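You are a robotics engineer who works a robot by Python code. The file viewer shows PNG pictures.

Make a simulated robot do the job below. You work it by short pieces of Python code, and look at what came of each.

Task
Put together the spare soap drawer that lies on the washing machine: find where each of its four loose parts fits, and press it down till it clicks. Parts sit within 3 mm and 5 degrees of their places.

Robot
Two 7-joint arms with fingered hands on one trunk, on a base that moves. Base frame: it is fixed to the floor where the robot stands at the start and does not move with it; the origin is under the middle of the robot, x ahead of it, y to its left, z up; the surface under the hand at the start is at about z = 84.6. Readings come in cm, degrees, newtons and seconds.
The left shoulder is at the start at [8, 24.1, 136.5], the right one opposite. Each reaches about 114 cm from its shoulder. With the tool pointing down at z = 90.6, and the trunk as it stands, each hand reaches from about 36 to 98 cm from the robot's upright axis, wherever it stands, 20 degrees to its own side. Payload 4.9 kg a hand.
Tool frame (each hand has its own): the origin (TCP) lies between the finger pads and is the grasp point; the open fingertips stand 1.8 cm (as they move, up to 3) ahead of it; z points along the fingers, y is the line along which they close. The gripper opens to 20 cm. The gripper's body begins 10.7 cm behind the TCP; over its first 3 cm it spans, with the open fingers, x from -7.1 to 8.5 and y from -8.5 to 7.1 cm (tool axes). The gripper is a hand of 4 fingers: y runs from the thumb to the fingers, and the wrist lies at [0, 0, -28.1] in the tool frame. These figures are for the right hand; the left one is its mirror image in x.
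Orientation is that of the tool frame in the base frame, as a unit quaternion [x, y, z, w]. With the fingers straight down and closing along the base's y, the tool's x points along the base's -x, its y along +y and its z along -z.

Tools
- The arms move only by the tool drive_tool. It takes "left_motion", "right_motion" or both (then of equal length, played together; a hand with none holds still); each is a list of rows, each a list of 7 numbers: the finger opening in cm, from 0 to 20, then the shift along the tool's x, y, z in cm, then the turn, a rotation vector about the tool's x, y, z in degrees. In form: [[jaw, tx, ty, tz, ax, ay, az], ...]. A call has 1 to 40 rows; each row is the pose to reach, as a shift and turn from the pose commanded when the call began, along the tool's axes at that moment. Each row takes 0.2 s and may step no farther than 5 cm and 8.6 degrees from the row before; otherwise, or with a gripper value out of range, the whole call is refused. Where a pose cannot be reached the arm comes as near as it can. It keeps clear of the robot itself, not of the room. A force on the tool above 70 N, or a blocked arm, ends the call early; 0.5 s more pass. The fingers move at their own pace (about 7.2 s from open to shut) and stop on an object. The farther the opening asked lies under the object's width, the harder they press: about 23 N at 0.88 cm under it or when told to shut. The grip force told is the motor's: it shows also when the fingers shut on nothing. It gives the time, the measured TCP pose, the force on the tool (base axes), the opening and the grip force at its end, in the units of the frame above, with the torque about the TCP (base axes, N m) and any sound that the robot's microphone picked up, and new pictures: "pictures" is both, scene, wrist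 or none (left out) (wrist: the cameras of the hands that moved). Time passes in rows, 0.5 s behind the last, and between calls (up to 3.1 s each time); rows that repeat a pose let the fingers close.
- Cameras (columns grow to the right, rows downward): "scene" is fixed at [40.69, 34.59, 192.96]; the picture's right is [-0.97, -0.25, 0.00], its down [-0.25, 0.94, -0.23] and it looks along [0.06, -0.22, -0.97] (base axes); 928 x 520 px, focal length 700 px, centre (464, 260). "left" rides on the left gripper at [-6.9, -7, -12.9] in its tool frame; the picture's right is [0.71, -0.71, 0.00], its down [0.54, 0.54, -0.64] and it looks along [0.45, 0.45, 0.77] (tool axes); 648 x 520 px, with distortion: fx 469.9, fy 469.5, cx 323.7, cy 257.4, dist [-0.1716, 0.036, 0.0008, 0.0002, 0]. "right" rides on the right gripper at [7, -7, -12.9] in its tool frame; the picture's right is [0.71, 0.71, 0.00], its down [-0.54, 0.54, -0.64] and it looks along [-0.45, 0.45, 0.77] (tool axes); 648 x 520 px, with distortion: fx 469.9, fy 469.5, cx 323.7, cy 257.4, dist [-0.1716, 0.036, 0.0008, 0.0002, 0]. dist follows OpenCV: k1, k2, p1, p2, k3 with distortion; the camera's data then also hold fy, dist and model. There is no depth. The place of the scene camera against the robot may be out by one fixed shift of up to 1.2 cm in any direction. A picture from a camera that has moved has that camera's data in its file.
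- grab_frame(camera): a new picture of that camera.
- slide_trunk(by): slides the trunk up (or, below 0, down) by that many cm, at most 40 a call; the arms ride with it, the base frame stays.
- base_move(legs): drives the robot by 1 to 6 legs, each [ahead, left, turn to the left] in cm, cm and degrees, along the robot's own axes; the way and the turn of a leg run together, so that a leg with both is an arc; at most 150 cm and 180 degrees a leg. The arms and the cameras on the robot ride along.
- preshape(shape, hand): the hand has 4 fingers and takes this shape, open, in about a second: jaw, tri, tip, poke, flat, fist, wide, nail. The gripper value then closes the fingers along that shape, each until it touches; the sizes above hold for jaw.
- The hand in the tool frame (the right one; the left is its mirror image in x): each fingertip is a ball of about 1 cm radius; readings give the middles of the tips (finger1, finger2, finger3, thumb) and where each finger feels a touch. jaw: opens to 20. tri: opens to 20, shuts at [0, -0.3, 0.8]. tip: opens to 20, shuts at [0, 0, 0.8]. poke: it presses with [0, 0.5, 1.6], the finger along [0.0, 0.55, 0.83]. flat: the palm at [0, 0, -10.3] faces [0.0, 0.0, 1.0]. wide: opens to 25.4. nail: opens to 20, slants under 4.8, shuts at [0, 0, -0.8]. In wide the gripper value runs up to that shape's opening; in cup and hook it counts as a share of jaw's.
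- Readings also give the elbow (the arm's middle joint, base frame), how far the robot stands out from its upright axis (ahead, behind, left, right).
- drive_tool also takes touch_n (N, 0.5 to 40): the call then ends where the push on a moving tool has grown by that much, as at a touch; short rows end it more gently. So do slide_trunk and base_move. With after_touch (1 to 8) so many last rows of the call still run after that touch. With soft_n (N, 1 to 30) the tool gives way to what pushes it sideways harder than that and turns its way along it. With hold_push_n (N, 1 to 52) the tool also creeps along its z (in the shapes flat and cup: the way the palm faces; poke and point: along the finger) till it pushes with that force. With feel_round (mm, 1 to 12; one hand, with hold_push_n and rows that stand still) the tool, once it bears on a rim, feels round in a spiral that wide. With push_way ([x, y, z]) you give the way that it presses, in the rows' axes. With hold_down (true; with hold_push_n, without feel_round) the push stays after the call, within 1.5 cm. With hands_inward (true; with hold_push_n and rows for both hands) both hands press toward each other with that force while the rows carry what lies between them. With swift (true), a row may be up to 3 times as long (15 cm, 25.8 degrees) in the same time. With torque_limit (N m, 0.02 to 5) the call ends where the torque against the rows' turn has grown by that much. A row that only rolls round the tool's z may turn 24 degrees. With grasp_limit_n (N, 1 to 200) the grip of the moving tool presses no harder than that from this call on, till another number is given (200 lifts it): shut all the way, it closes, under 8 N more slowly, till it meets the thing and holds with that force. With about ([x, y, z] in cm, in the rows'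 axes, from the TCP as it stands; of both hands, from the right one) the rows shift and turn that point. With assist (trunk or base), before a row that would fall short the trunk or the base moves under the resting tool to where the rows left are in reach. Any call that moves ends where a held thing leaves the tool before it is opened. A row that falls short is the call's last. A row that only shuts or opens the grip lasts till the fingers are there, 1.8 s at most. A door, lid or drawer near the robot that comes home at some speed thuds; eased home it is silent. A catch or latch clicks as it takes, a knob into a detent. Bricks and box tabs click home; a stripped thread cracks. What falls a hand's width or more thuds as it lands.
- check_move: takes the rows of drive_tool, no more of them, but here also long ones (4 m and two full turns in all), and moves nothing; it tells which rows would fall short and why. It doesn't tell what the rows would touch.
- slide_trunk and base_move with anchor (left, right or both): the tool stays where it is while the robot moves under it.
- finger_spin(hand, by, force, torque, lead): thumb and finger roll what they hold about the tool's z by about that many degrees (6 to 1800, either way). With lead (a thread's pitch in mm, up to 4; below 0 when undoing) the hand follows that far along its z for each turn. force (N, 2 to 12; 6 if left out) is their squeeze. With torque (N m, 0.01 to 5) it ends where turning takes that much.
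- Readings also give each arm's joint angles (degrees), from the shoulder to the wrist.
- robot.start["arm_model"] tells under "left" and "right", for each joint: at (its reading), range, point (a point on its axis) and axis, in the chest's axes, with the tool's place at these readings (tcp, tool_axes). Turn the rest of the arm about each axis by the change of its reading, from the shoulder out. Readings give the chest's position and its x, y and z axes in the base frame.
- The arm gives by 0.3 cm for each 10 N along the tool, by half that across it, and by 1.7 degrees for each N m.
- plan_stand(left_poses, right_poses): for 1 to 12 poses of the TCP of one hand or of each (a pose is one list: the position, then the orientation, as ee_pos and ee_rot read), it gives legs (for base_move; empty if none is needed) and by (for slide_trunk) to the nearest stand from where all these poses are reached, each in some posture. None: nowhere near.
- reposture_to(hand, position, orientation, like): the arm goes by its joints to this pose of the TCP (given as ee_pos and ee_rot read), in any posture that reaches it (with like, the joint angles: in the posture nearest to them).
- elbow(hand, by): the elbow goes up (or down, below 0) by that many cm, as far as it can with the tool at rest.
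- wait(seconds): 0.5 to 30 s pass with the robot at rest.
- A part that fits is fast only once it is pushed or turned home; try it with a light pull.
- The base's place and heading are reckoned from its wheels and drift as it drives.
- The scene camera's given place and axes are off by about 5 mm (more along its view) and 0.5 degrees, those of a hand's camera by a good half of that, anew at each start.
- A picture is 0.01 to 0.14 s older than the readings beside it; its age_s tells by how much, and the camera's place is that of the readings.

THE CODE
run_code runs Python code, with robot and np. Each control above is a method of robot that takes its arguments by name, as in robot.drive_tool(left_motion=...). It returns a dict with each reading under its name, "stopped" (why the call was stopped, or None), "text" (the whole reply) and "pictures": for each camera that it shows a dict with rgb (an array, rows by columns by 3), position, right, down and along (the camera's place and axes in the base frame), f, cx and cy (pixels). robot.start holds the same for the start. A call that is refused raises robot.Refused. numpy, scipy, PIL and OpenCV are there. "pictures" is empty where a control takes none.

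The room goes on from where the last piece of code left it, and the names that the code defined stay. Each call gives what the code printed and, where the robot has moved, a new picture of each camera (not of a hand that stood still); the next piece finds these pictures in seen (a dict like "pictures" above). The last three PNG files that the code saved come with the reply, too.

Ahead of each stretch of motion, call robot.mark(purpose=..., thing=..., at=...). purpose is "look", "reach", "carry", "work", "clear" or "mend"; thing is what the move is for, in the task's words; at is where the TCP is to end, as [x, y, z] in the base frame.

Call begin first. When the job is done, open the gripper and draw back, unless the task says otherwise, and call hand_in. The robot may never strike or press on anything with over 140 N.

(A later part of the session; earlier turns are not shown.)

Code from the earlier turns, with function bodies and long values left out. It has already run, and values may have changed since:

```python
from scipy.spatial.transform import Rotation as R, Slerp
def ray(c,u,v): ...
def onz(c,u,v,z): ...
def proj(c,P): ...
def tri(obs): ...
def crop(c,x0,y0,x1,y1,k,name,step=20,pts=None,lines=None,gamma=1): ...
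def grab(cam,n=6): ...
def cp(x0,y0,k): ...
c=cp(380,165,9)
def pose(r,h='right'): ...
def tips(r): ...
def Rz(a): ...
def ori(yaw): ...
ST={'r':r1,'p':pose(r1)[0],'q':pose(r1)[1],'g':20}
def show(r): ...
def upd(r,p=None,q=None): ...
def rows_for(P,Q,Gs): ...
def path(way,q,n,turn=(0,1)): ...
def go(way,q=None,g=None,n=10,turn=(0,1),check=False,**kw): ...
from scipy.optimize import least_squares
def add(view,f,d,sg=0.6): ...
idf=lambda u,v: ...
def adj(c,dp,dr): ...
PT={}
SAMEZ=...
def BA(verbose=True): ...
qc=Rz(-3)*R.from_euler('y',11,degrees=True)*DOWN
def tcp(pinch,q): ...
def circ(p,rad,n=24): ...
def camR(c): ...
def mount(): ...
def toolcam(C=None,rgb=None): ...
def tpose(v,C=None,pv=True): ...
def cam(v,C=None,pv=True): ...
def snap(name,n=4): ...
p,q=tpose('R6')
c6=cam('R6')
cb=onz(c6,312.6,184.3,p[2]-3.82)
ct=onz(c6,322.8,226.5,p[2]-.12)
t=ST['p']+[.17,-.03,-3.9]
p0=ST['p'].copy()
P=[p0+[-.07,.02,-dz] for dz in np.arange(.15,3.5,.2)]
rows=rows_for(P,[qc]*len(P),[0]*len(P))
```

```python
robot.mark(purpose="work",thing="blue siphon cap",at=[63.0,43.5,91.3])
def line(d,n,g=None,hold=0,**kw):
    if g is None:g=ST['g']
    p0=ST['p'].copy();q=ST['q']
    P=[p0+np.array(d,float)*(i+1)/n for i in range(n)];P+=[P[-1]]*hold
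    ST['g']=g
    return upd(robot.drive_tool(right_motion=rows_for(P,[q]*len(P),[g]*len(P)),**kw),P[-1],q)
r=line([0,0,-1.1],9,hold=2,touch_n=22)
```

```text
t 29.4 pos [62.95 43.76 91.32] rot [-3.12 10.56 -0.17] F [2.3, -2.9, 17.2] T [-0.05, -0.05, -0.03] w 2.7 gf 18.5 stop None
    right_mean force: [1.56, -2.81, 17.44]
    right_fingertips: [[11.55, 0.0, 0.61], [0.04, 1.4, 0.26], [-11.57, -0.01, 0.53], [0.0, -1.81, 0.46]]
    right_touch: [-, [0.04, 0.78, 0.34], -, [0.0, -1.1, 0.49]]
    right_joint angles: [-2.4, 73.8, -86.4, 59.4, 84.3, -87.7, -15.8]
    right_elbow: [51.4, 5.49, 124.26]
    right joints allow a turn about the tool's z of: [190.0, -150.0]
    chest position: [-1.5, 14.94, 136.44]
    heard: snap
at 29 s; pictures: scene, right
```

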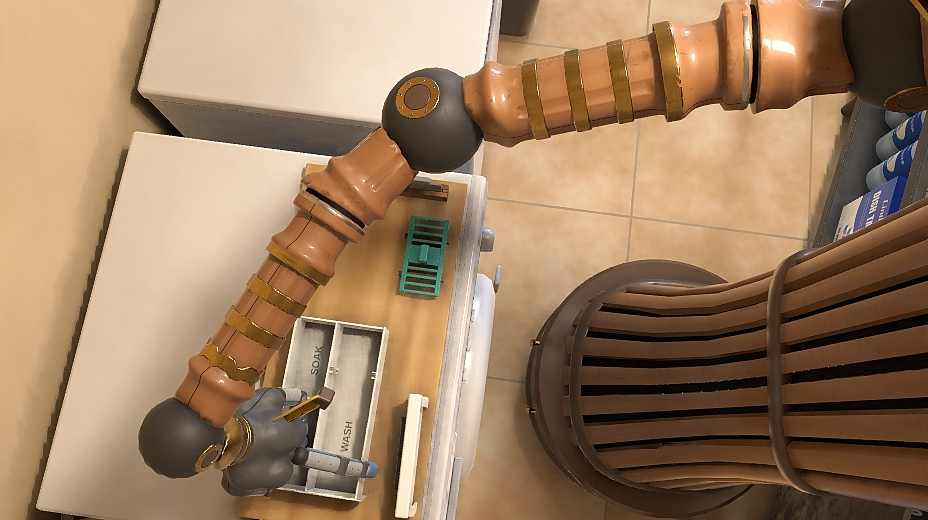

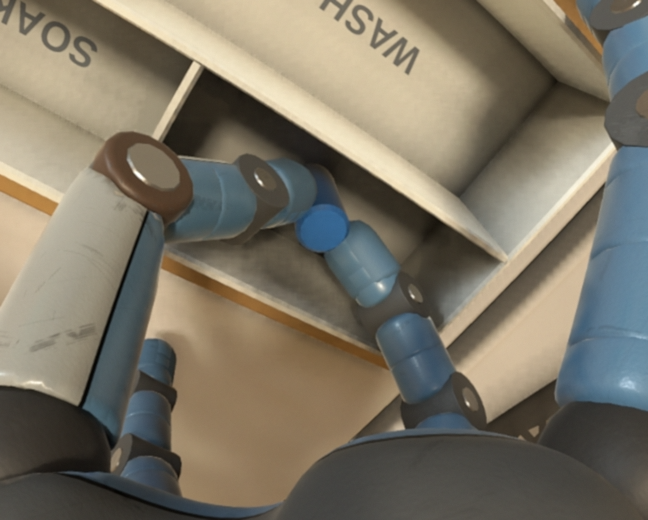

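```python
r=line([0,0,.88],4,hold=3)
```

```text
t 30.9 pos [62.93 43.64 91.55] rot [-3.13 10.67 -0.18] F [0.6, 0.4, 3.1] T [-0.03, -0.01, -0.04] w 2.58 gf 17.7 stop None
    right_mean force: [0.71, -0.16, 3.48]
    right_fingertips: [[11.55, 0.0, 0.61], [-0.03, 1.48, 0.42], [-11.57, -0.01, 0.53], [0.02, -1.75, 0.52]]
    right_touch: [-, [0.03, 0.76, 0.34], -, [0.0, -1.15, 0.53]]
    right_joint angles: [-2.1, 73.8, -86.2, 59.9, 84.2, -87.9, -15.5]
    right_elbow: [51.26, 5.32, 124.31]
    right joints allow a turn about the tool's z of: [190.0, -150.0]
    chest position: [-1.29, 15.08, 136.4]
at 31 s; pictures: scene
```

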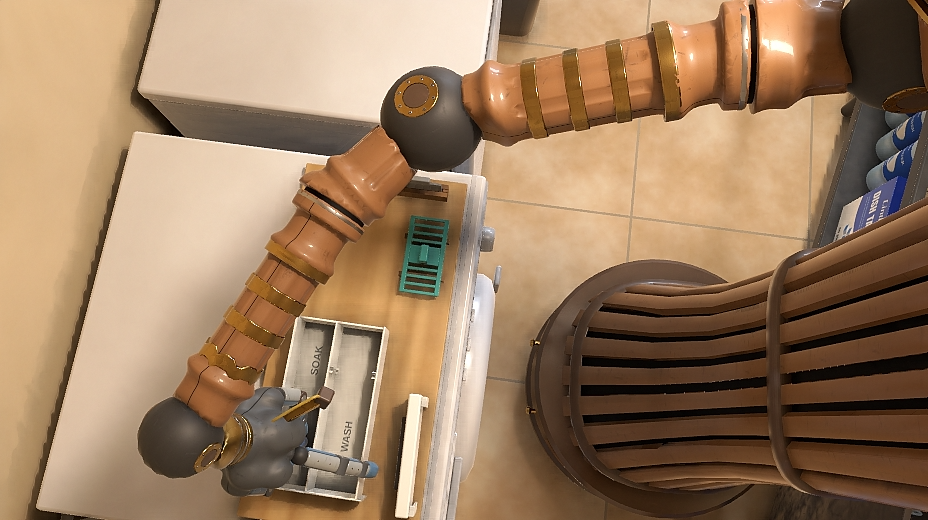

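```python
r=line([0,0,.38],2,hold=3,pictures='both')
```

```text
t 32.0 pos [62.99 43.58 91.68] rot [-3.13 10.67 -0.18] F [0.3, 0.0, -2.7] T [0.06, 0.01, -0.04] w 2.54 gf 18.2 stop None
    right_mean force: [-0.04, 0.07, -2.03]
    right_fingertips: [[11.55, 0.0, 0.61], [-0.03, 1.48, 0.42], [-11.57, -0.01, 0.53], [-0.01, -1.81, 0.56]]
    right_touch: [-, [0.02, 0.75, 0.38], -, [-0.01, -1.08, 0.57]]
    right_joint angles: [-1.9, 73.8, -86.1, 60.3, 84.2, -88.0, -15.4]
    right_elbow: [51.46, 5.08, 123.97]
    right joints allow a turn about the tool's z of: [190.0, -150.0]
    chest position: [-1.25, 15.1, 136.39]
at 32 s; pictures: scene
```

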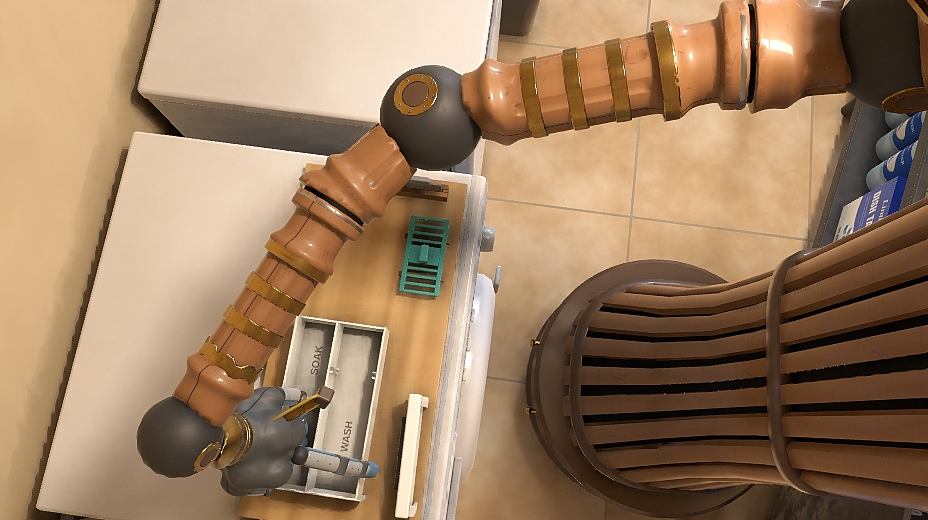

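```python
robot.mark(purpose="clear",thing="blue siphon cap",at=[63,43.5,99])
r=line([0,0,-.1],1,g=3.4,hold=3)
qd=ori(6.8)
robot.mark(purpose="reach",thing="grey divider",at=[56.15,2.3,93.6])
r=go([ST['p']+[0,0,5],ST['p']+[0,0,10],[61,34,103],[56.15,6,103],[56.15,2.3,99]],qd,3.0,n=26,turn=(.3,.85))
R8,S8=snap('8')
crop(cam('R8'),230,60,430,260,6,'a.png',step=10)
crop(S8,245,305,445,520,5,'b.png')
```

```text
t 33.3 pos [63.   43.6  91.67] rot [-3.13 10.67 -0.18] F [0.7, -0.4, 0.2] T [-0.03, 0.02, -0.02] w 3.35 gf 0.1 stop None
    right_mean force: [0.18, 0.17, -0.27]
    right_fingertips: [[13.16, 0.01, -0.16], [0.02, 2.28, 0.65], [-13.08, 0.07, -0.21], [0.01, -2.49, 0.68]]
    right_joint angles: [-2.0, 73.8, -86.1, 60.1, 84.2, -88.1, -15.5]
    right_elbow: [51.46, 5.08, 123.97]
    right joints allow a turn about the tool's z of: [190.0, -150.0]
    chest position: [-1.26, 15.09, 136.4]
t 38.8 pos [56.24  2.45 98.73] rot [ 6.65 -0.01  0.23] F [0.1, 1.0, -0.4] T [0.03, 0.01, -0.02] w 2.86 gf 0.2 stop None
    right_fingertips: [[14.52, -0.01, -1.24], [-0.04, 2.37, 0.79], [-14.62, -0.03, -1.27], [-0.04, -2.52, 0.86]]
    right_joint angles: [57.7, 76.5, -95.2, 124.2, 75.7, -92.9, -20.0]
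    right_elbow: [42.45, -37.1, 125.61]
    right joints allow a turn about the tool's z of: [200.0, -150.0]
    chest position: [-1.49, 14.76, 136.37]
at 39 s; pictures: scene, right, a.png, b.png
```

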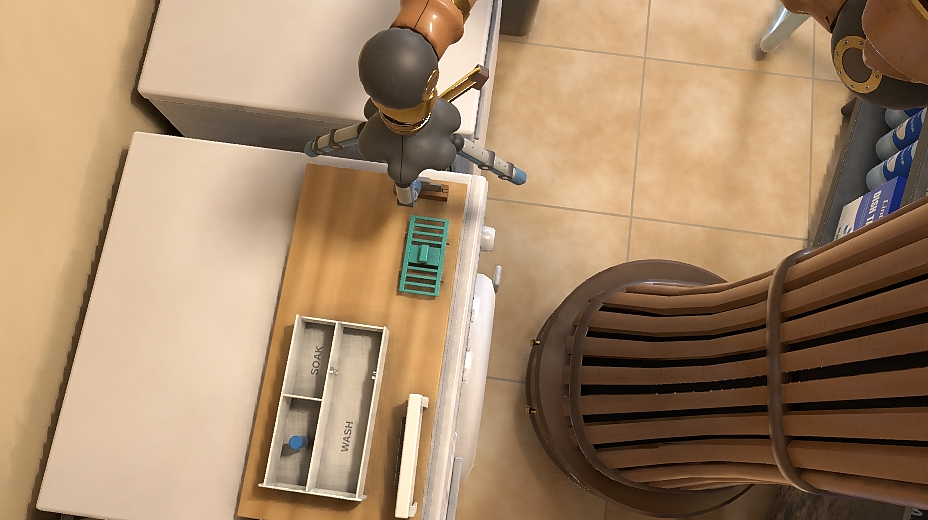

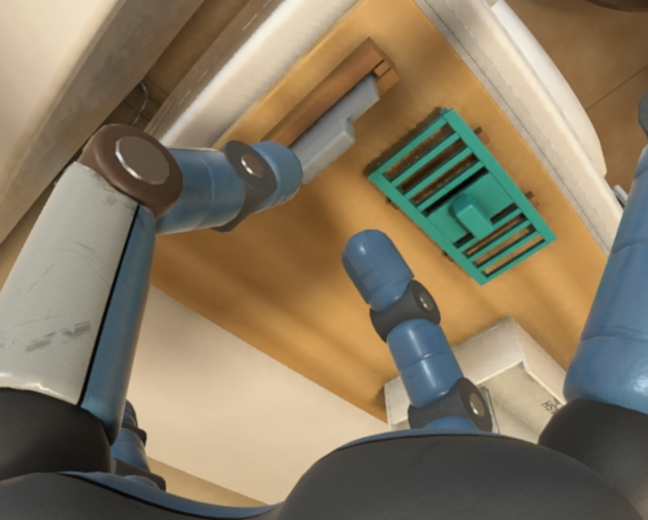

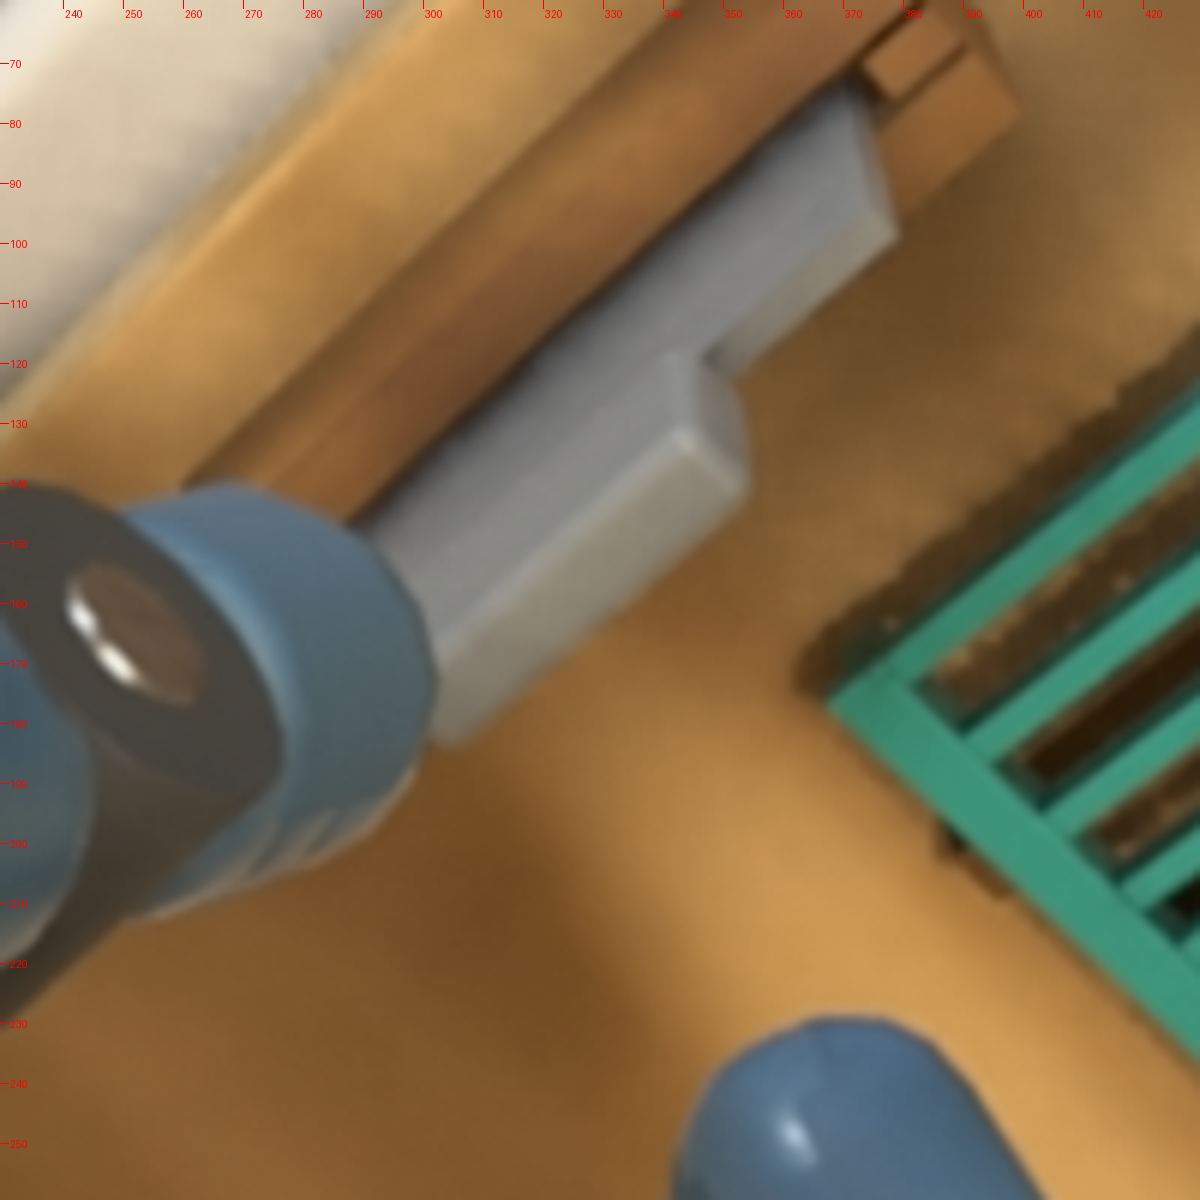

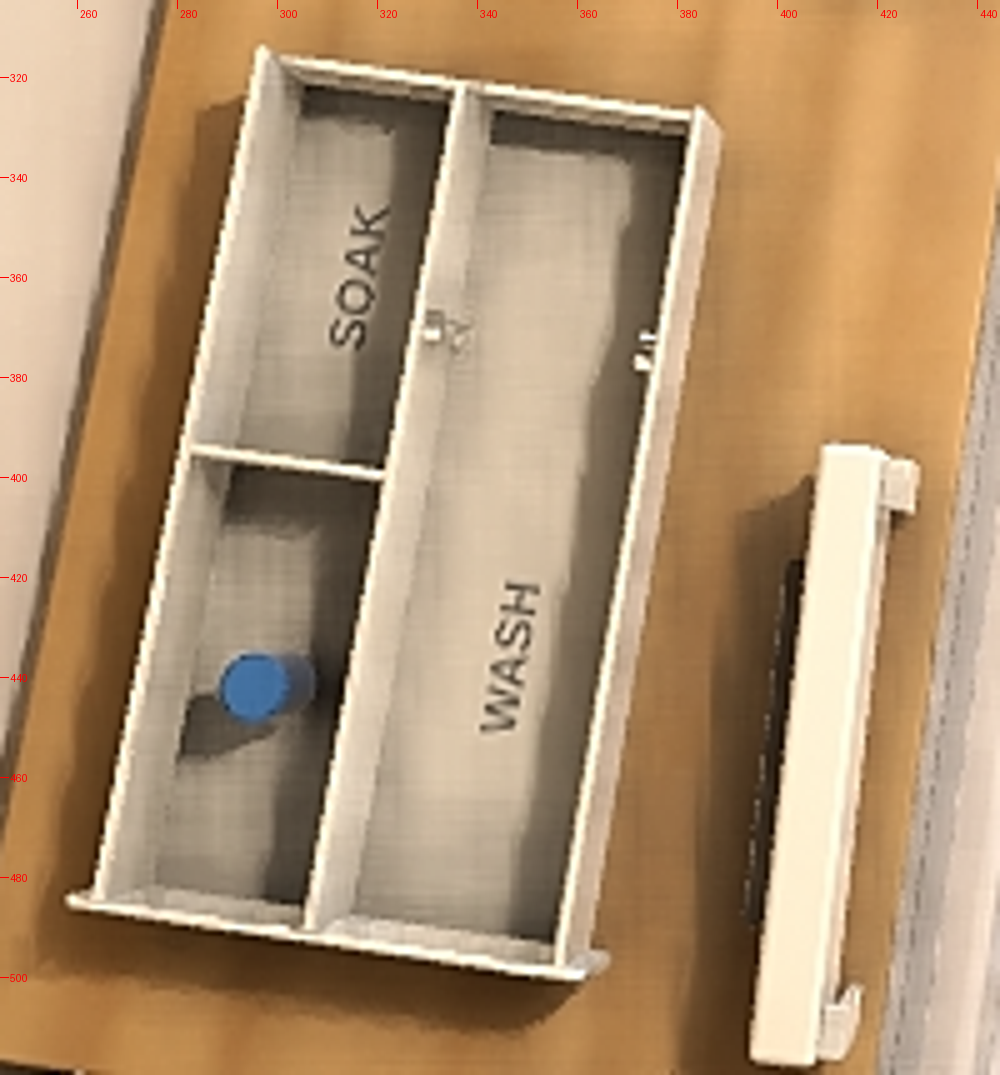

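```python
add('R4',cp(360,0,4.5),{'dff':(463,321),'dfb':(430,292),'tff':(775,160),'tfb':(700,72),'g1':(832,322)},1)
add('R8',cp(230,60,6),{'dnf':(902,236),'dnb':(875,207),'tnf':(755,487),'tnb':(688,425),'tff':(452,757),'g1':(828,703)},.9)
add('R8',idf,{'g2':(452.5,107.5),'g3':(556.5,238),'g4':(481,285.5)},1)
add('S',c,{'dff':(166,139),'dfb':(169,121),'dnf':(552,190),'dnb':(555,172),'tfb':(265,92),'tnb':(453,115),'tnf':(450,154),'tff':(261,130),'g2':(625,497),'g3':(527,1182)},.6)
SAMEZ+=[['dff','dfb','dnf','dnb'],['tff','tfb','tnf','tnb']];SAMEZ[4]+=['g2','g3']
BA(False)
for n in ['dff','dfb','dnf','dnb','tff','tfb','tnf','tnb','g1','g2','g3','g4','bc','crossmid']:print(n,PT[n])
def ang(a_,b_): d=np.array(a_)-b_; return np.degrees(np.arctan2(d[1],d[0]))
print(np.mean([PT[n] for n in ['dff','dfb','dnf','dnb']],0),np.mean([PT[n] for n in ['tff','tfb','tnf','tnb']],0),ang(PT['dff'],PT['dnf']),ang(PT['dfb'],PT['dnb']),ang(PT['g1'],PT['g2']),ang(PT['g4'],PT['g1']),ang(PT['flfar'],PT['flnear']))
print(tpose('R8')[0],ST['p'])
crop(cam('R8'),340,90,580,310,5,'a.png',step=10)
```

```text
cost 33.53558664913342 318 177
s [ 0.48 -0.03 -0.65  0.15  0.22 -0.02] [0.28 0.29 0.22 0.17 0.17 0.1 ] 
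h [ 0.01  0.05 -0.1   0.32 -0.28 -0.58] [0.07 0.07 0.08 0.14 0.13 0.13]
R0 [-0.24  0.26 -0.01 -0.02  0.02 -0.03]
R1 [-0.01  0.03 -0.03  0.01  0.02  0.05]
R1b [ 0.02 -0.04  0.02  0.   -0.02 -0.01]
R2 [ 0.01 -0.02 -0.04 -0.04 -0.03 -0.  ]
R3 [-0.06  0.01  0.01  0.01  0.   -0.  ]
R4 [ 0.05  0.02  0.04  0.01 -0.02 -0.01]
R6 [ 0.02 -0.02 -0.01 -0.01 -0.02  0.01]
R8 [-0.03 -0.02  0.    0.    0.01  0.01]
dff [59.42  2.85 92.04]
dfb [59.45  2.54 92.04]
dnf [52.94  2.1  92.04]
dnb [52.97  1.79 92.04]
tff [57.7   2.87 93.57]
tfb [57.75  2.15 93.57]
tnf [54.58  2.43 93.58]
tnb [54.67  1.76 93.58]
g1 [56.58  6.79 88.65]
g2 [50.66  6.01 88.65]
g3 [49.24 17.88 88.64]
g4 [55.14 18.59 88.65]
bc [75.14  2.14 87.18]
crossmid [60.65 36.93 92.4 ]
[56.2   2.32 92.04] [56.18  2.3  93.57] 6.621168172875041 6.57976552589786 7.440513281348658 96.95836082223033 6.850920902552126
[56.25  2.42 98.7 ] [56.15  2.3  99.  ]
at 39 s; pictures: a.png
```

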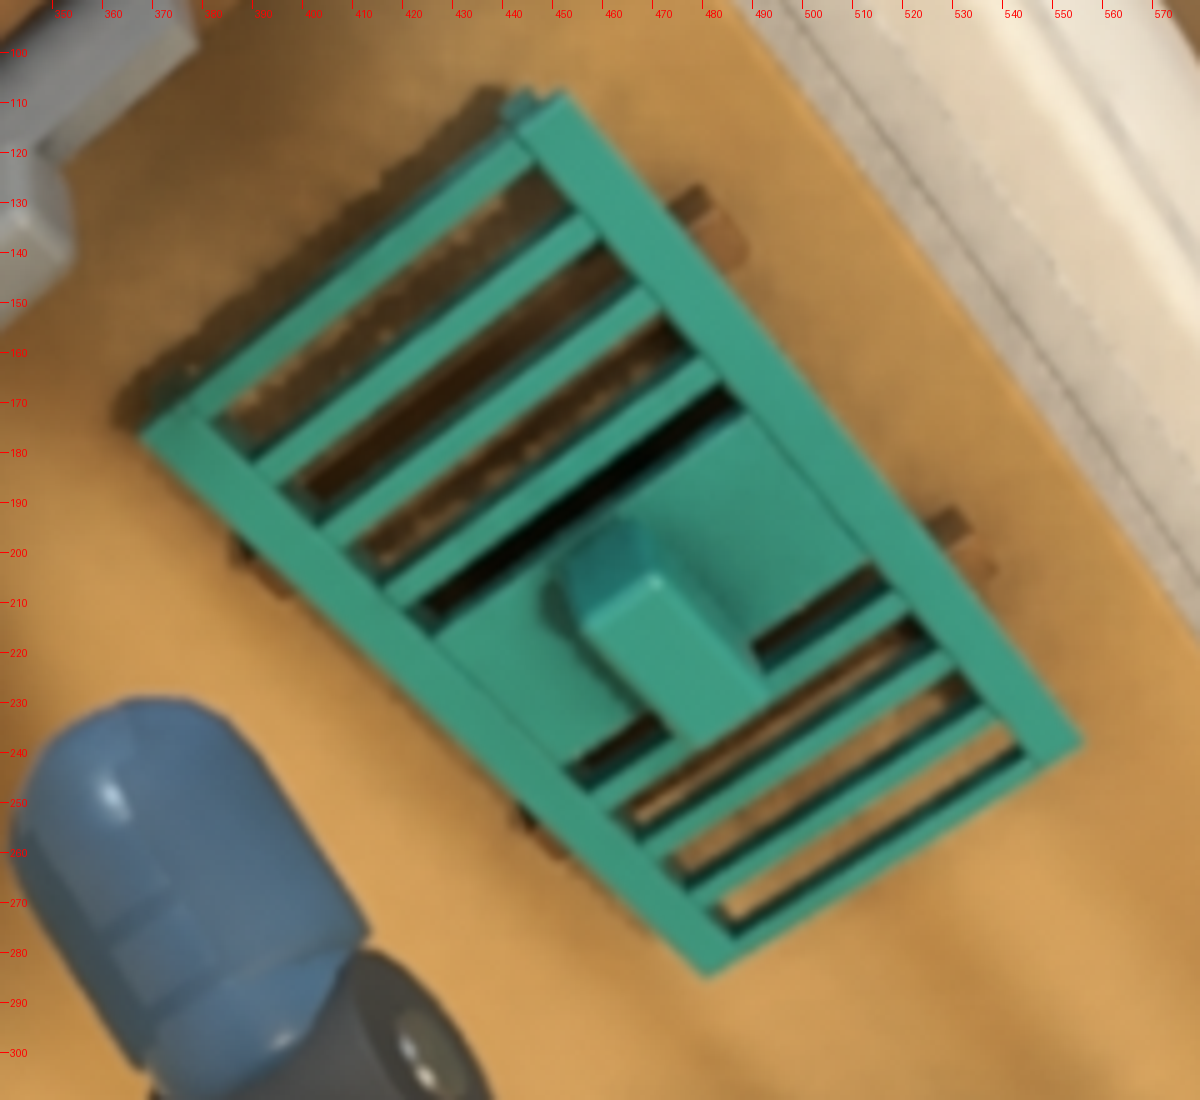

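```python
def sync(v): ST['p'],ST['q']=tpose(v)
sync('R8')
qd=ori(6.7)
r=go([[56.19,2.36,93.42]],qd,2.4,n=8)
R9,S9=snap('9')
Dp=lambda:[[PT[n] for n in ['dff','dfb','dnb','dnf','dff']],[PT[n] for n in ['tff','tfb','tnb','tnf','tff']]]
crop(cam('R9'),230,80,430,280,6,'a.png',step=10,lines=Dp());print(tpose('R9')[0])
```

```text
t 40.9 pos [55.86  2.15 93.51] rot [7.11 0.11 0.12] F [0.4, -0.8, -0.2] T [-0.01, -0.01, 0.0] w 2.41 gf 0.1 stop None
    right_fingertips: [[14.35, 0.01, -1.03], [-0.05, 2.16, 0.84], [-14.62, -0.03, -1.27], [-0.03, -2.17, 0.77]]
    right_joint angles: [58.4, 73.1, -100.5, 122.5, 70.1, -90.3, -21.7]
    right_elbow: [41.36, -37.08, 122.68]
    right joints allow a turn about the tool's z of: [200.0, -150.0]
    chest position: [-1.5, 14.77, 136.37]
[55.87  2.27 93.42]
at 41 s; pictures: scene, right, a.png
```

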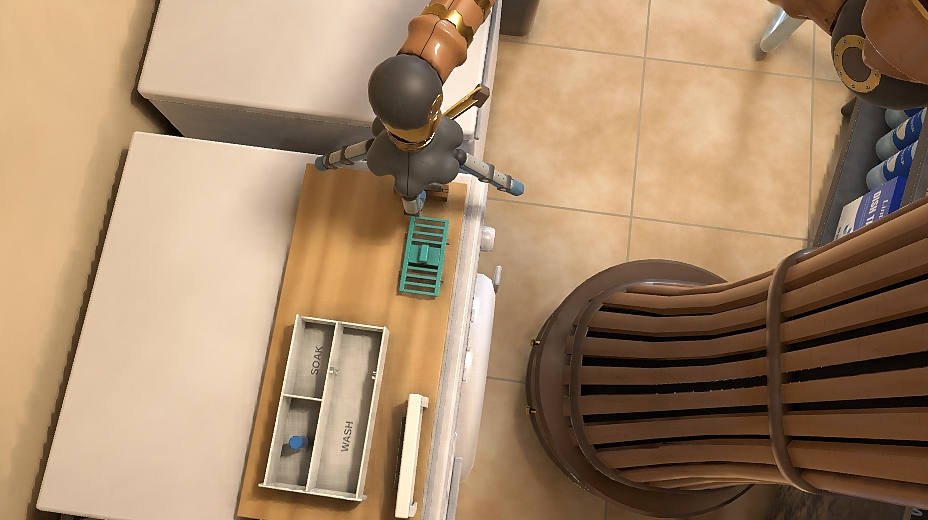

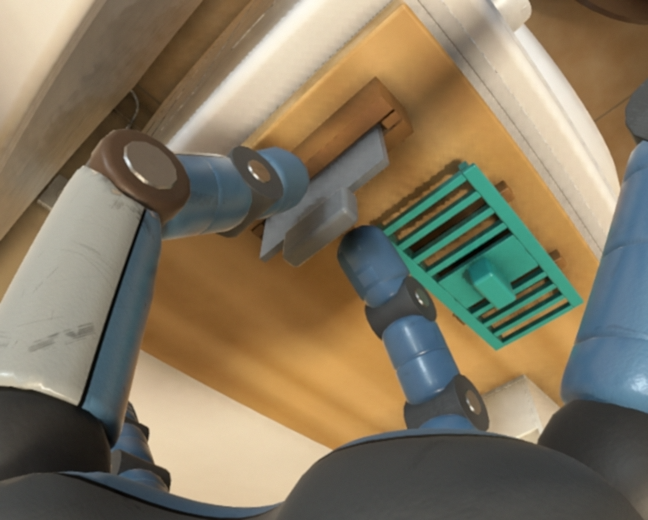

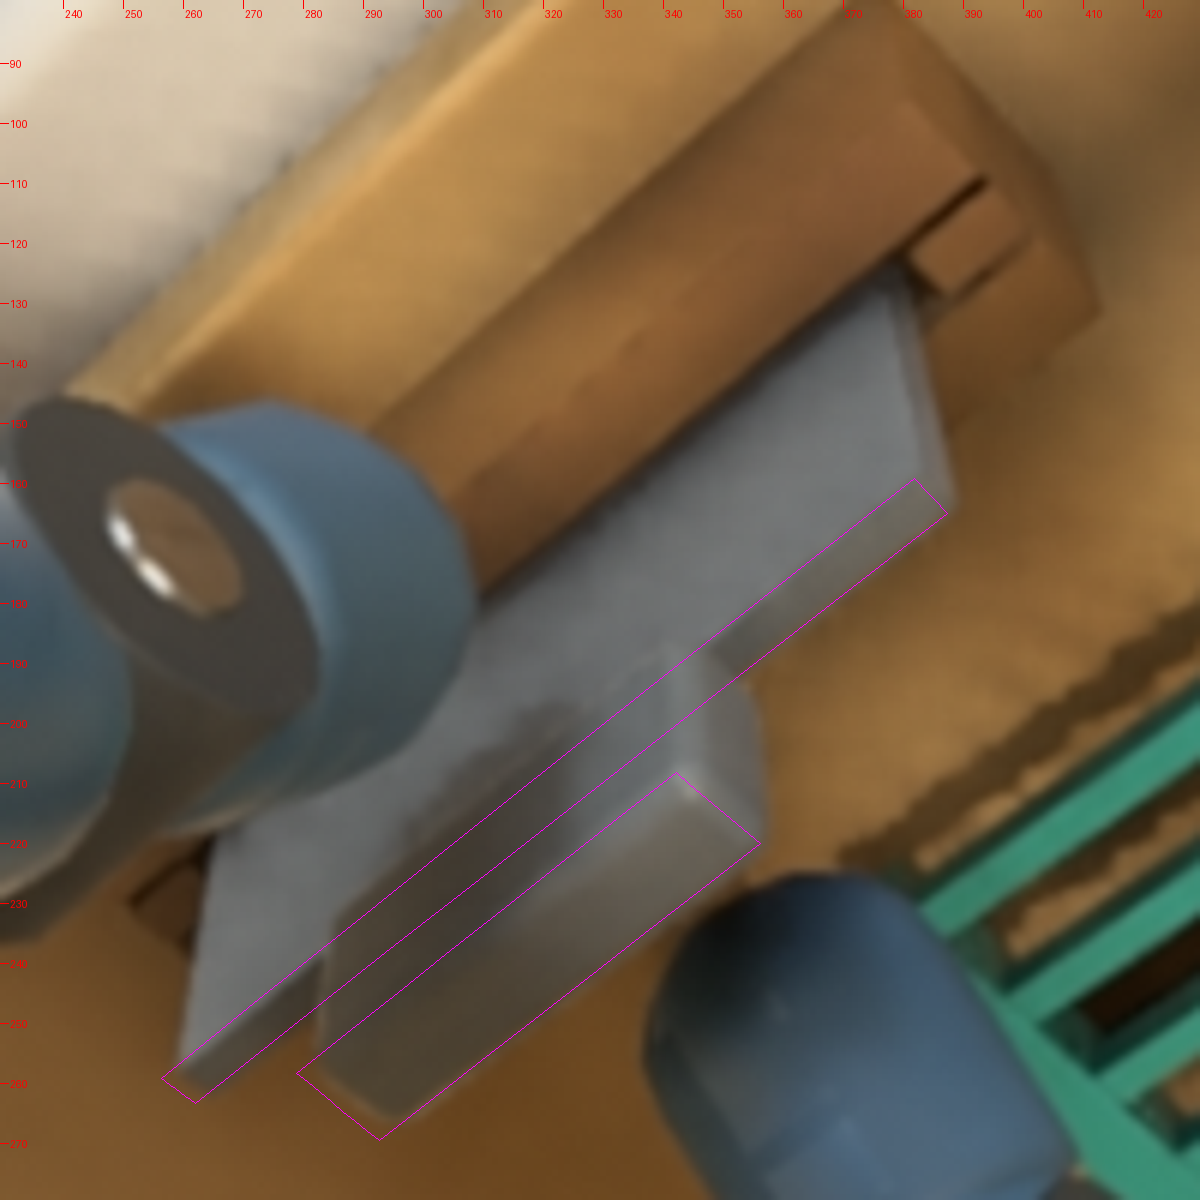

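```python
add('R9',cp(230,80,6),{'dnf':(958,507),'dnb':(925,474),'dfb':(178,1068),'dff':(211,1092)},1.2)
t=ST['p']+[.25,.05,0]
rows=rows_for([t]*7,[qd]*7,[2.4,2.0,1.4,.8,0,0,0]);ST['g']=0
r=upd(robot.drive_tool(right_motion=rows,grasp_limit_n=22),t,qd)
R10,S10=snap('10')
crop(cam('R10'),230,80,430,280,6,'a.png',step=10,lines=Dp());print(tpose('R10')[0])
```

```text
t 43.8 pos [56.29  2.29 93.26] rot [7.11 0.11 0.12] F [0.1, 0.4, -0.7] T [0.0, 0.0, 0.0] w 1.35 gf 22.3 stop None
    right_mean force: [0.1, -0.03, 0.04]
    right_fingertips: [[11.87, -0.02, 0.47], [0.07, 0.93, 0.52], [-12.09, -0.01, 0.37], [-0.02, -1.19, 0.5]]
    right_touch: [-, [0.02, 0.32, 0.52], -, [0.03, -0.42, 0.45]]
    right_joint angles: [58.2, 73.1, -100.3, 122.0, 70.1, -90.2, -22.0]
    right_elbow: [41.56, -36.82, 122.65]
    right joints allow a turn about the tool's z of: [200.0, -150.0]
    chest position: [-1.49, 14.77, 136.37]
[56.3   2.32 93.28]
at 44 s; pictures: scene, right, a.png
```

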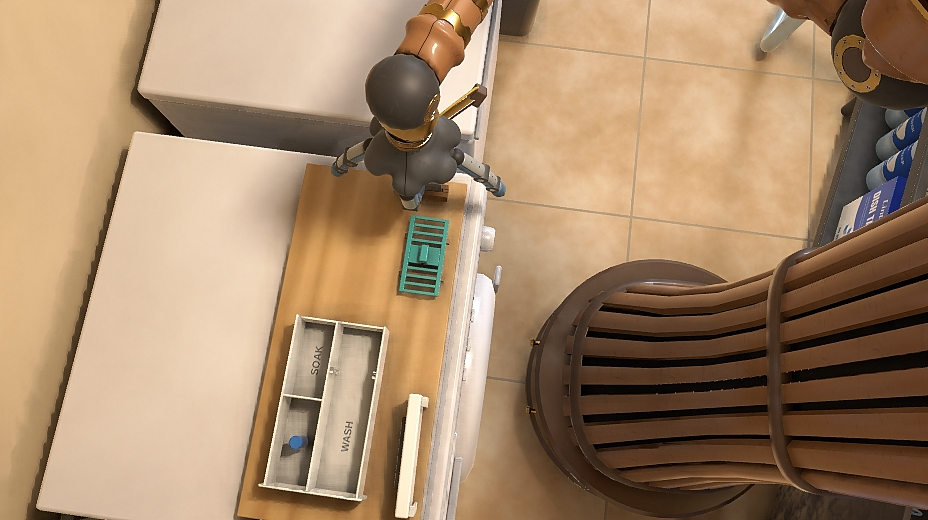

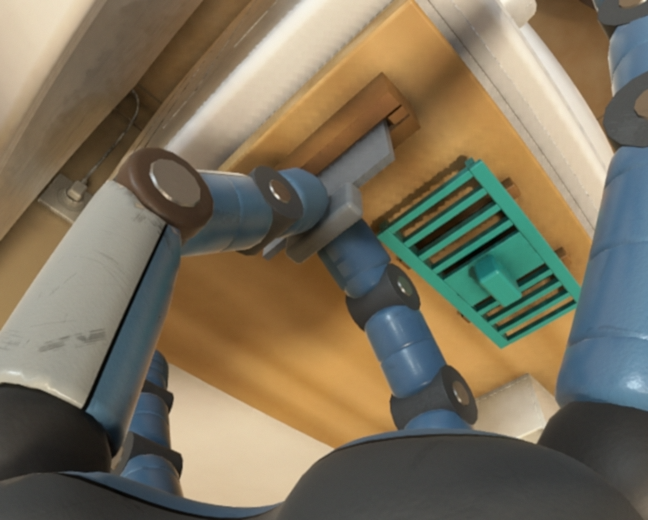

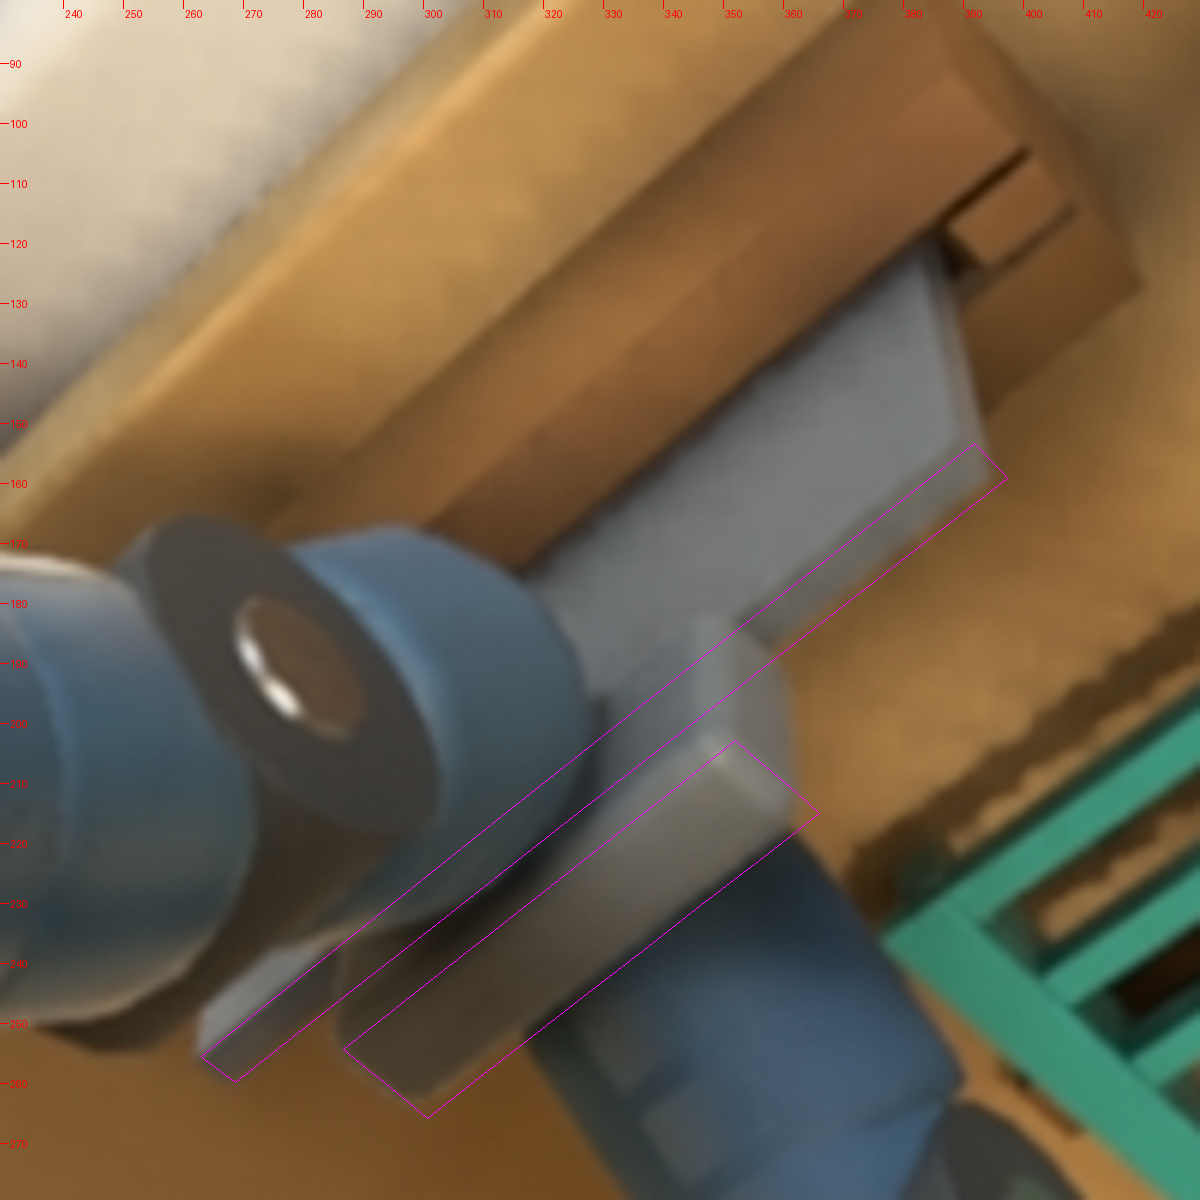

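```python
robot.mark(purpose="carry",thing="grey divider",at=[57.8,31.95,93.6])
r=go([ST['p']+[0,0,5],ST['p']+[0,0,10],[57.8,27,103.5],[57.8,31.95,101.3]],ori(6.7),0,n=24)
R11,S11=snap('11',6)
crop(cam('R11'),230,60,430,280,5.5,'a.png',step=10,pts=np.array([PT[n] for n in['gn1','gn2','gf1','gf2','crossmid','crossfar']]));print(tpose('R11')[0])
crop(cam('R11'),60,0,648,440,2.2,'b.png',step=20)
```

```text
t 48.9 pos [ 57.44  31.85 101.25] rot [7.11 0.11 0.01] F [0.2, -0.7, 0.1] T [0.0, 0.0, -0.01] w 1.34 gf 21.8 stop None
    right_fingertips: [[11.56, 0.05, 0.55], [0.04, 0.96, 0.43], [-11.67, -0.06, 0.57], [-0.02, -1.19, 0.5]]
    right_touch: [-, [-0.07, 0.35, 0.48], -, [-0.1, -0.49, 0.55]]
    right_joint angles: [17.9, 78.7, -88.3, 100.4, 78.9, -93.5, -5.4]
    right_elbow: [54.03, -9.6, 127.91]
    right joints allow a turn about the tool's z of: [180.0, -160.0]
    chest position: [-1.46, 15.01, 136.51]
[ 57.42  31.91 101.28]
at 49 s; pictures: scene, right, a.png, b.png
```

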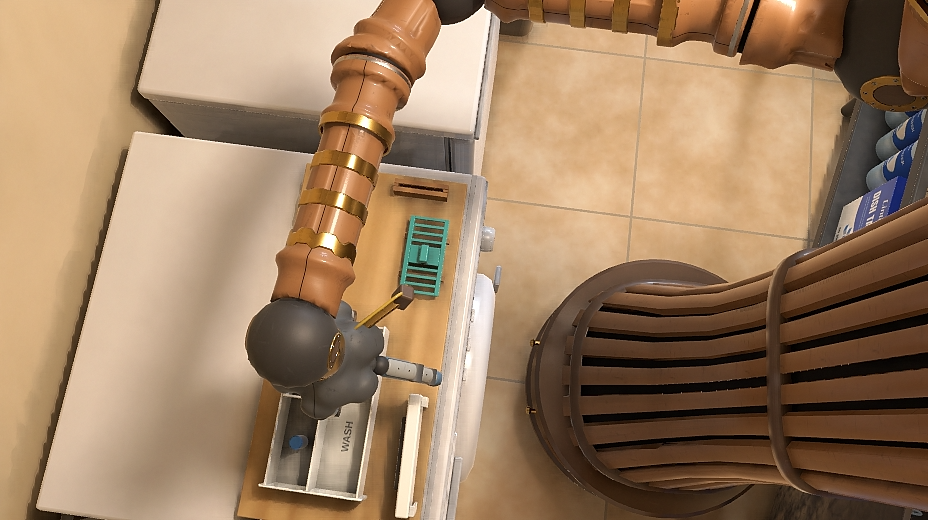

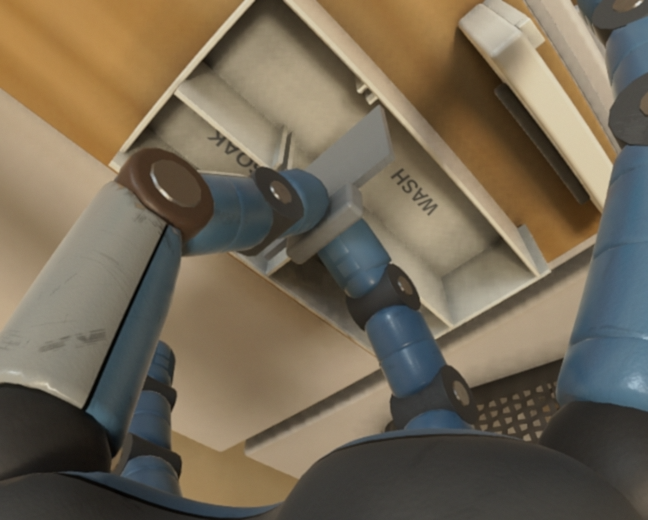

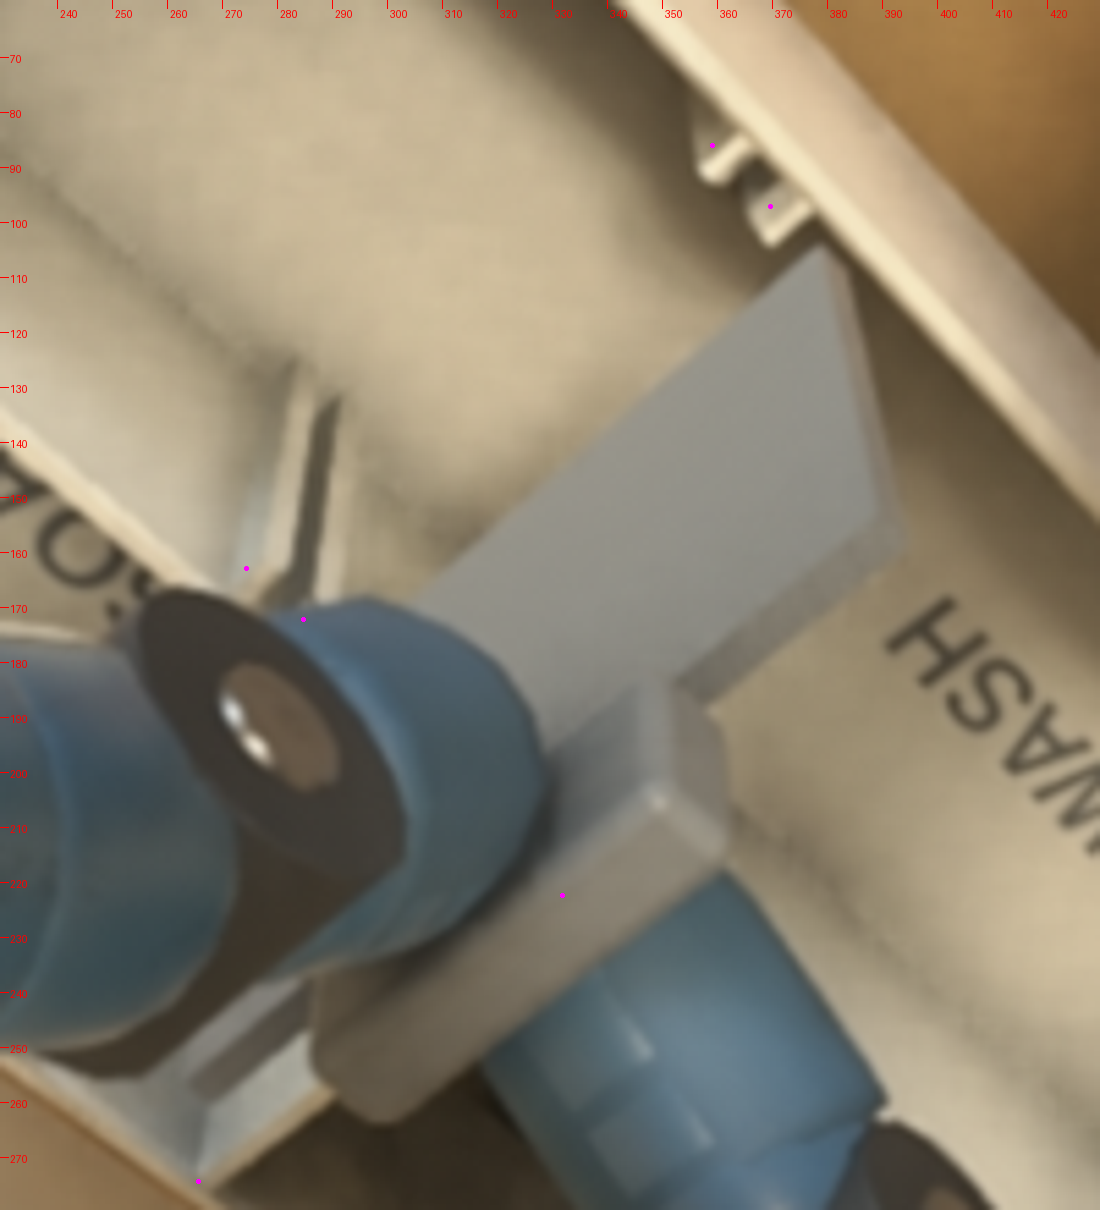

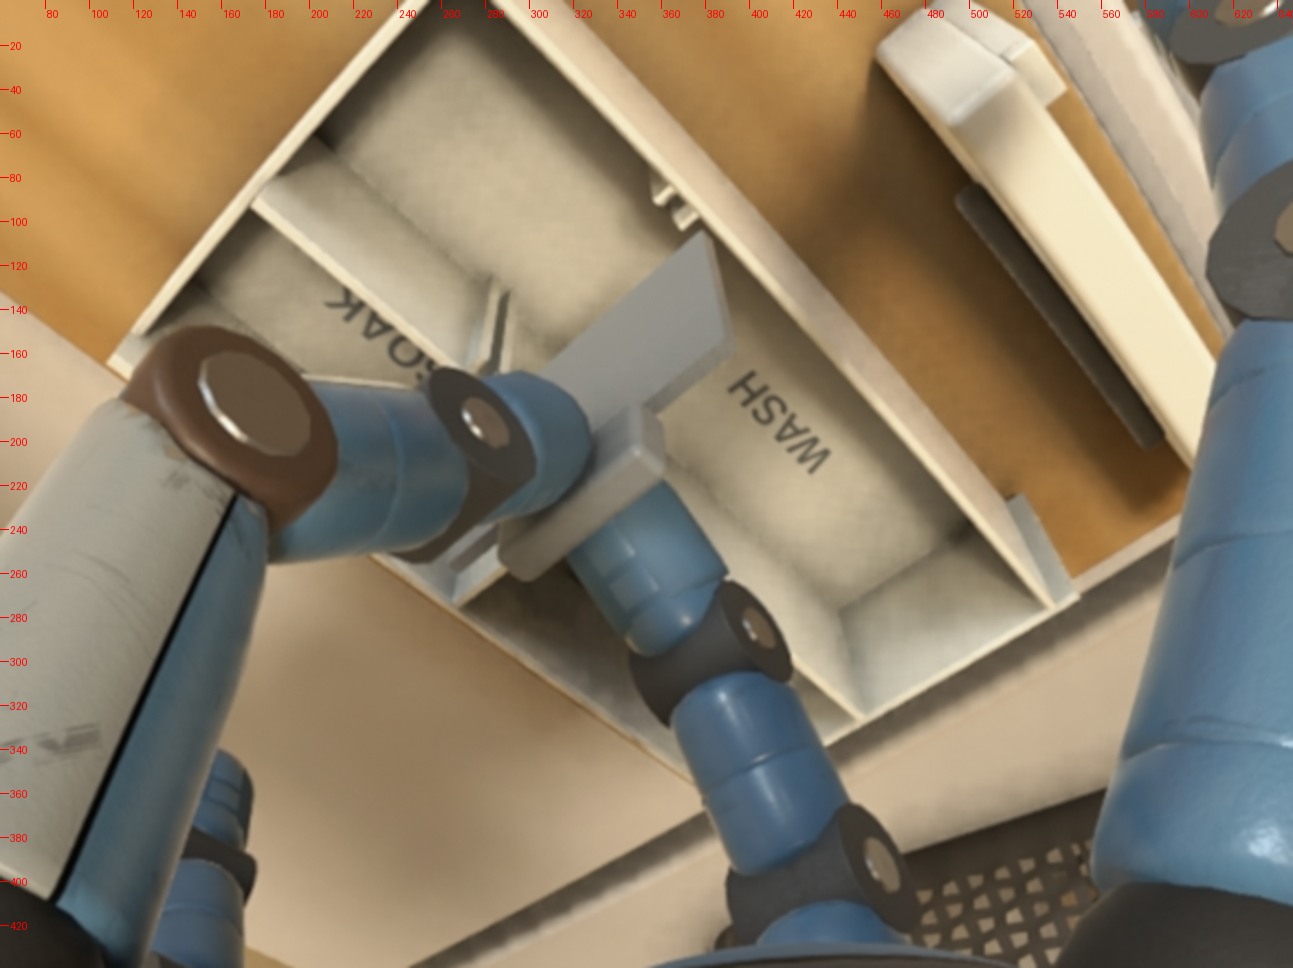

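```python
def fitpose(cams_obs,x0,sig,origin=None):
    # cams_obs: list of (cam, localpt, (u,v)); x=[x,y,z,rx,ry,rz]
    x0=np.array(x0,float)
    def T(x,p): return x[:3]+R.from_euler('ZYX',x[3:],degrees=True).apply(p)
    def f(x): return np.r_[np.concatenate([(proj(cc,T(x,p))[0]-uv)/.7 for cc,p,uv in cams_obs]),(x-x0)/sig]
    so=least_squares(f,x0)
    print('pose',so.x,'sd',np.sqrt(np.diag(np.linalg.inv(so.jac.T@so.jac))),'res',np.round(so.fun[:-6]*.7,1))
    return so.x,lambda p:T(so.x,p)
D0=np.array([57.8,32,PT['crossmid'][2]]);DL={n:Rz(-6.85).apply(PT[n]-D0) for n in ['backfar','backnear','midback','crossfar','crossmid','flnear','flfar','midfront','gn1','gn2','gf1','gf2','pipetop']}
for n in DL:print(n,DL[n])
c11=cam('R11');fb=cp(60,0,2.2);fa=cp(230,60,5.5)
xd,Td=fitpose([(c11,DL[n],fb(*p)) for n,p in {'backfar':(106,360),'crossfar':(457,607),'flnear':(1080,596),'midfront':(862,722)}.items()],[*D0,6.85,0,0],[1,1,.1,2,.1,.1])
zr=xd[2]
g1,g2,g3=[onz(c11,*fa(*p),zr) for p in [(728,160),(790,222),(291,572)]]
loc=lambda p:Rz(-xd[3]).apply(p-xd[:3])
print('ribs',loc(g1),loc(g2),loc(g3))
print('near inner',[loc(onz(c11,*fa(*p),zr)) for p in [(612,0),(1098,528)]],'far inner',[loc(onz(c11,*fa(*p),zr)) for p in [(0,405),(200,565)]], 'far wall other side',[loc(onz(c11,*fa(*p),zr)) for p in [(0,440),(178,583)]])
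h,w,tk=4.86,3.26,.155
xv,Tv=fitpose([(c11,np.array(l),fa(*p)) for l,p in [((-w,-tk,0),(818,243)),((-w,tk,0),(842,268)),((-w,tk,h),(908,547)),((-w,-tk,h),(878,515)),((w,-tk,h),(188,1085)),((w,tk,h),(215,1106))]],[57.4,31.9,101.28-6.12,7,0,0],[1,1,.1,3,2,2])
print('bottom ends',loc(Tv([-w,0,0])),loc(Tv([w,0,0])),'edge pt',loc(onz(c11,*fa(408,596),xv[2])))
```

```text
backfar [ 9.39 -6.87 -0.03]
backnear [-3.64 -6.88 -0.01]
midback [ 3.41 -6.8  -0.01]
crossfar [ 9.2   4.59 -0.  ]
crossmid [3.42 4.55 0.  ]
flnear [-4.25 16.89 -0.01]
flfar [10.07 16.89 -0.01]
midfront [ 3.43 16.87 -0.02]
gn1 [-2.98 -0.29 -0.21]
gn2 [-2.97  0.49 -0.24]
gf1 [ 3.   -0.3  -0.11]
gf2 [ 3.04  0.49 -0.18]
pipetop [ 6.35 10.76 -2.12]
pose [57.77 32.1  92.46  6.63 -0.01  0.  ] sd [0.04 0.04 0.05 0.15 0.1  0.1 ] res [ 0.5 -0.1 -0.9  0.2 -0.5  0.4  1.  -0.7]
ribs [-3.02 -0.3   0.  ] [-3.05  0.5   0.  ] [ 2.66 -0.12  0.  ]
near inner [array([-3.25, -2.01,  0.  ]), array([-3.22,  4.79,  0.  ])] far inner [array([ 3.31, -3.19,  0.  ]), array([ 3.23, -0.78,  0.  ])] far wall other side [array([ 3.58, -2.97,  0.  ]), array([ 3.52, -0.79,  0.  ])]
pose [57.43 32.12 95.07  7.3  -0.53  1.62] sd [0.03 0.03 0.05 0.28 0.3  0.34] res [-0.2 -0.3  0.2  0.1  0.3  0.1 -0.1 -0.1 -0.6 -0.1  0.3  0.4]
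bottom ends [-3.6   0.02  2.58] [2.92 0.1  2.64] edge pt [ 0.93 -0.11  2.61]
at 49 s; pictures: none, as the robot has not moved
```

```python
def corr(v,pt,d,rot):
    # move so that world point pt (riding with the tool, as seen in view v) shifts by d and the tool turns by rot about it
    p,q=tpose(v)
    dp=pt+d+rot.apply(p-pt)-p
    return ST['p']+dp,rot*ST['q']
rot=Rz(6.63)*R.from_euler('ZYX',[-.6,.3,-1.0],degrees=True)*Rz(-6.63)
t,q=corr('R11',xv[:3],Rz(6.63).apply([.33,.06,-2.2]),rot)
r=go([t],q,0,n=7,touch_n=5)
R12,S12=snap('12',6)
crop(cam('R12'),230,60,430,280,5.5,'a.png',step=10);print(tpose('R12')[0])
crop(cam('R12'),60,0,648,440,2.2,'b.png',step=20,pts=np.array([Td(DL[n]) for n in DL]))
```

```text
t 50.7 pos [57.9  32.13 99.14] rot [ 6.31  0.17 -1.02] F [0.0, -0.6, -0.6] T [0.0, 0.01, 0.02] w 1.34 gf 21.8 stop None
    right_fingertips: [[11.56, 0.05, 0.55], [0.04, 0.96, 0.43], [-11.67, -0.06, 0.57], [-0.02, -1.19, 0.5]]
    right_touch: [-, [-0.05, 0.32, 0.46], -, [0.01, -0.55, 0.56]]
    right_joint angles: [17.0, 77.4, -89.5, 98.1, 77.5, -93.1, -5.6]
    right_elbow: [54.13, -8.96, 126.81]
    right joints allow a turn about the tool's z of: [180.0, -160.0]
    chest position: [-1.45, 15.02, 136.51]
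[57.94 32.13 99.11]
at 51 s; pictures: scene, right, a.png, b.png
```

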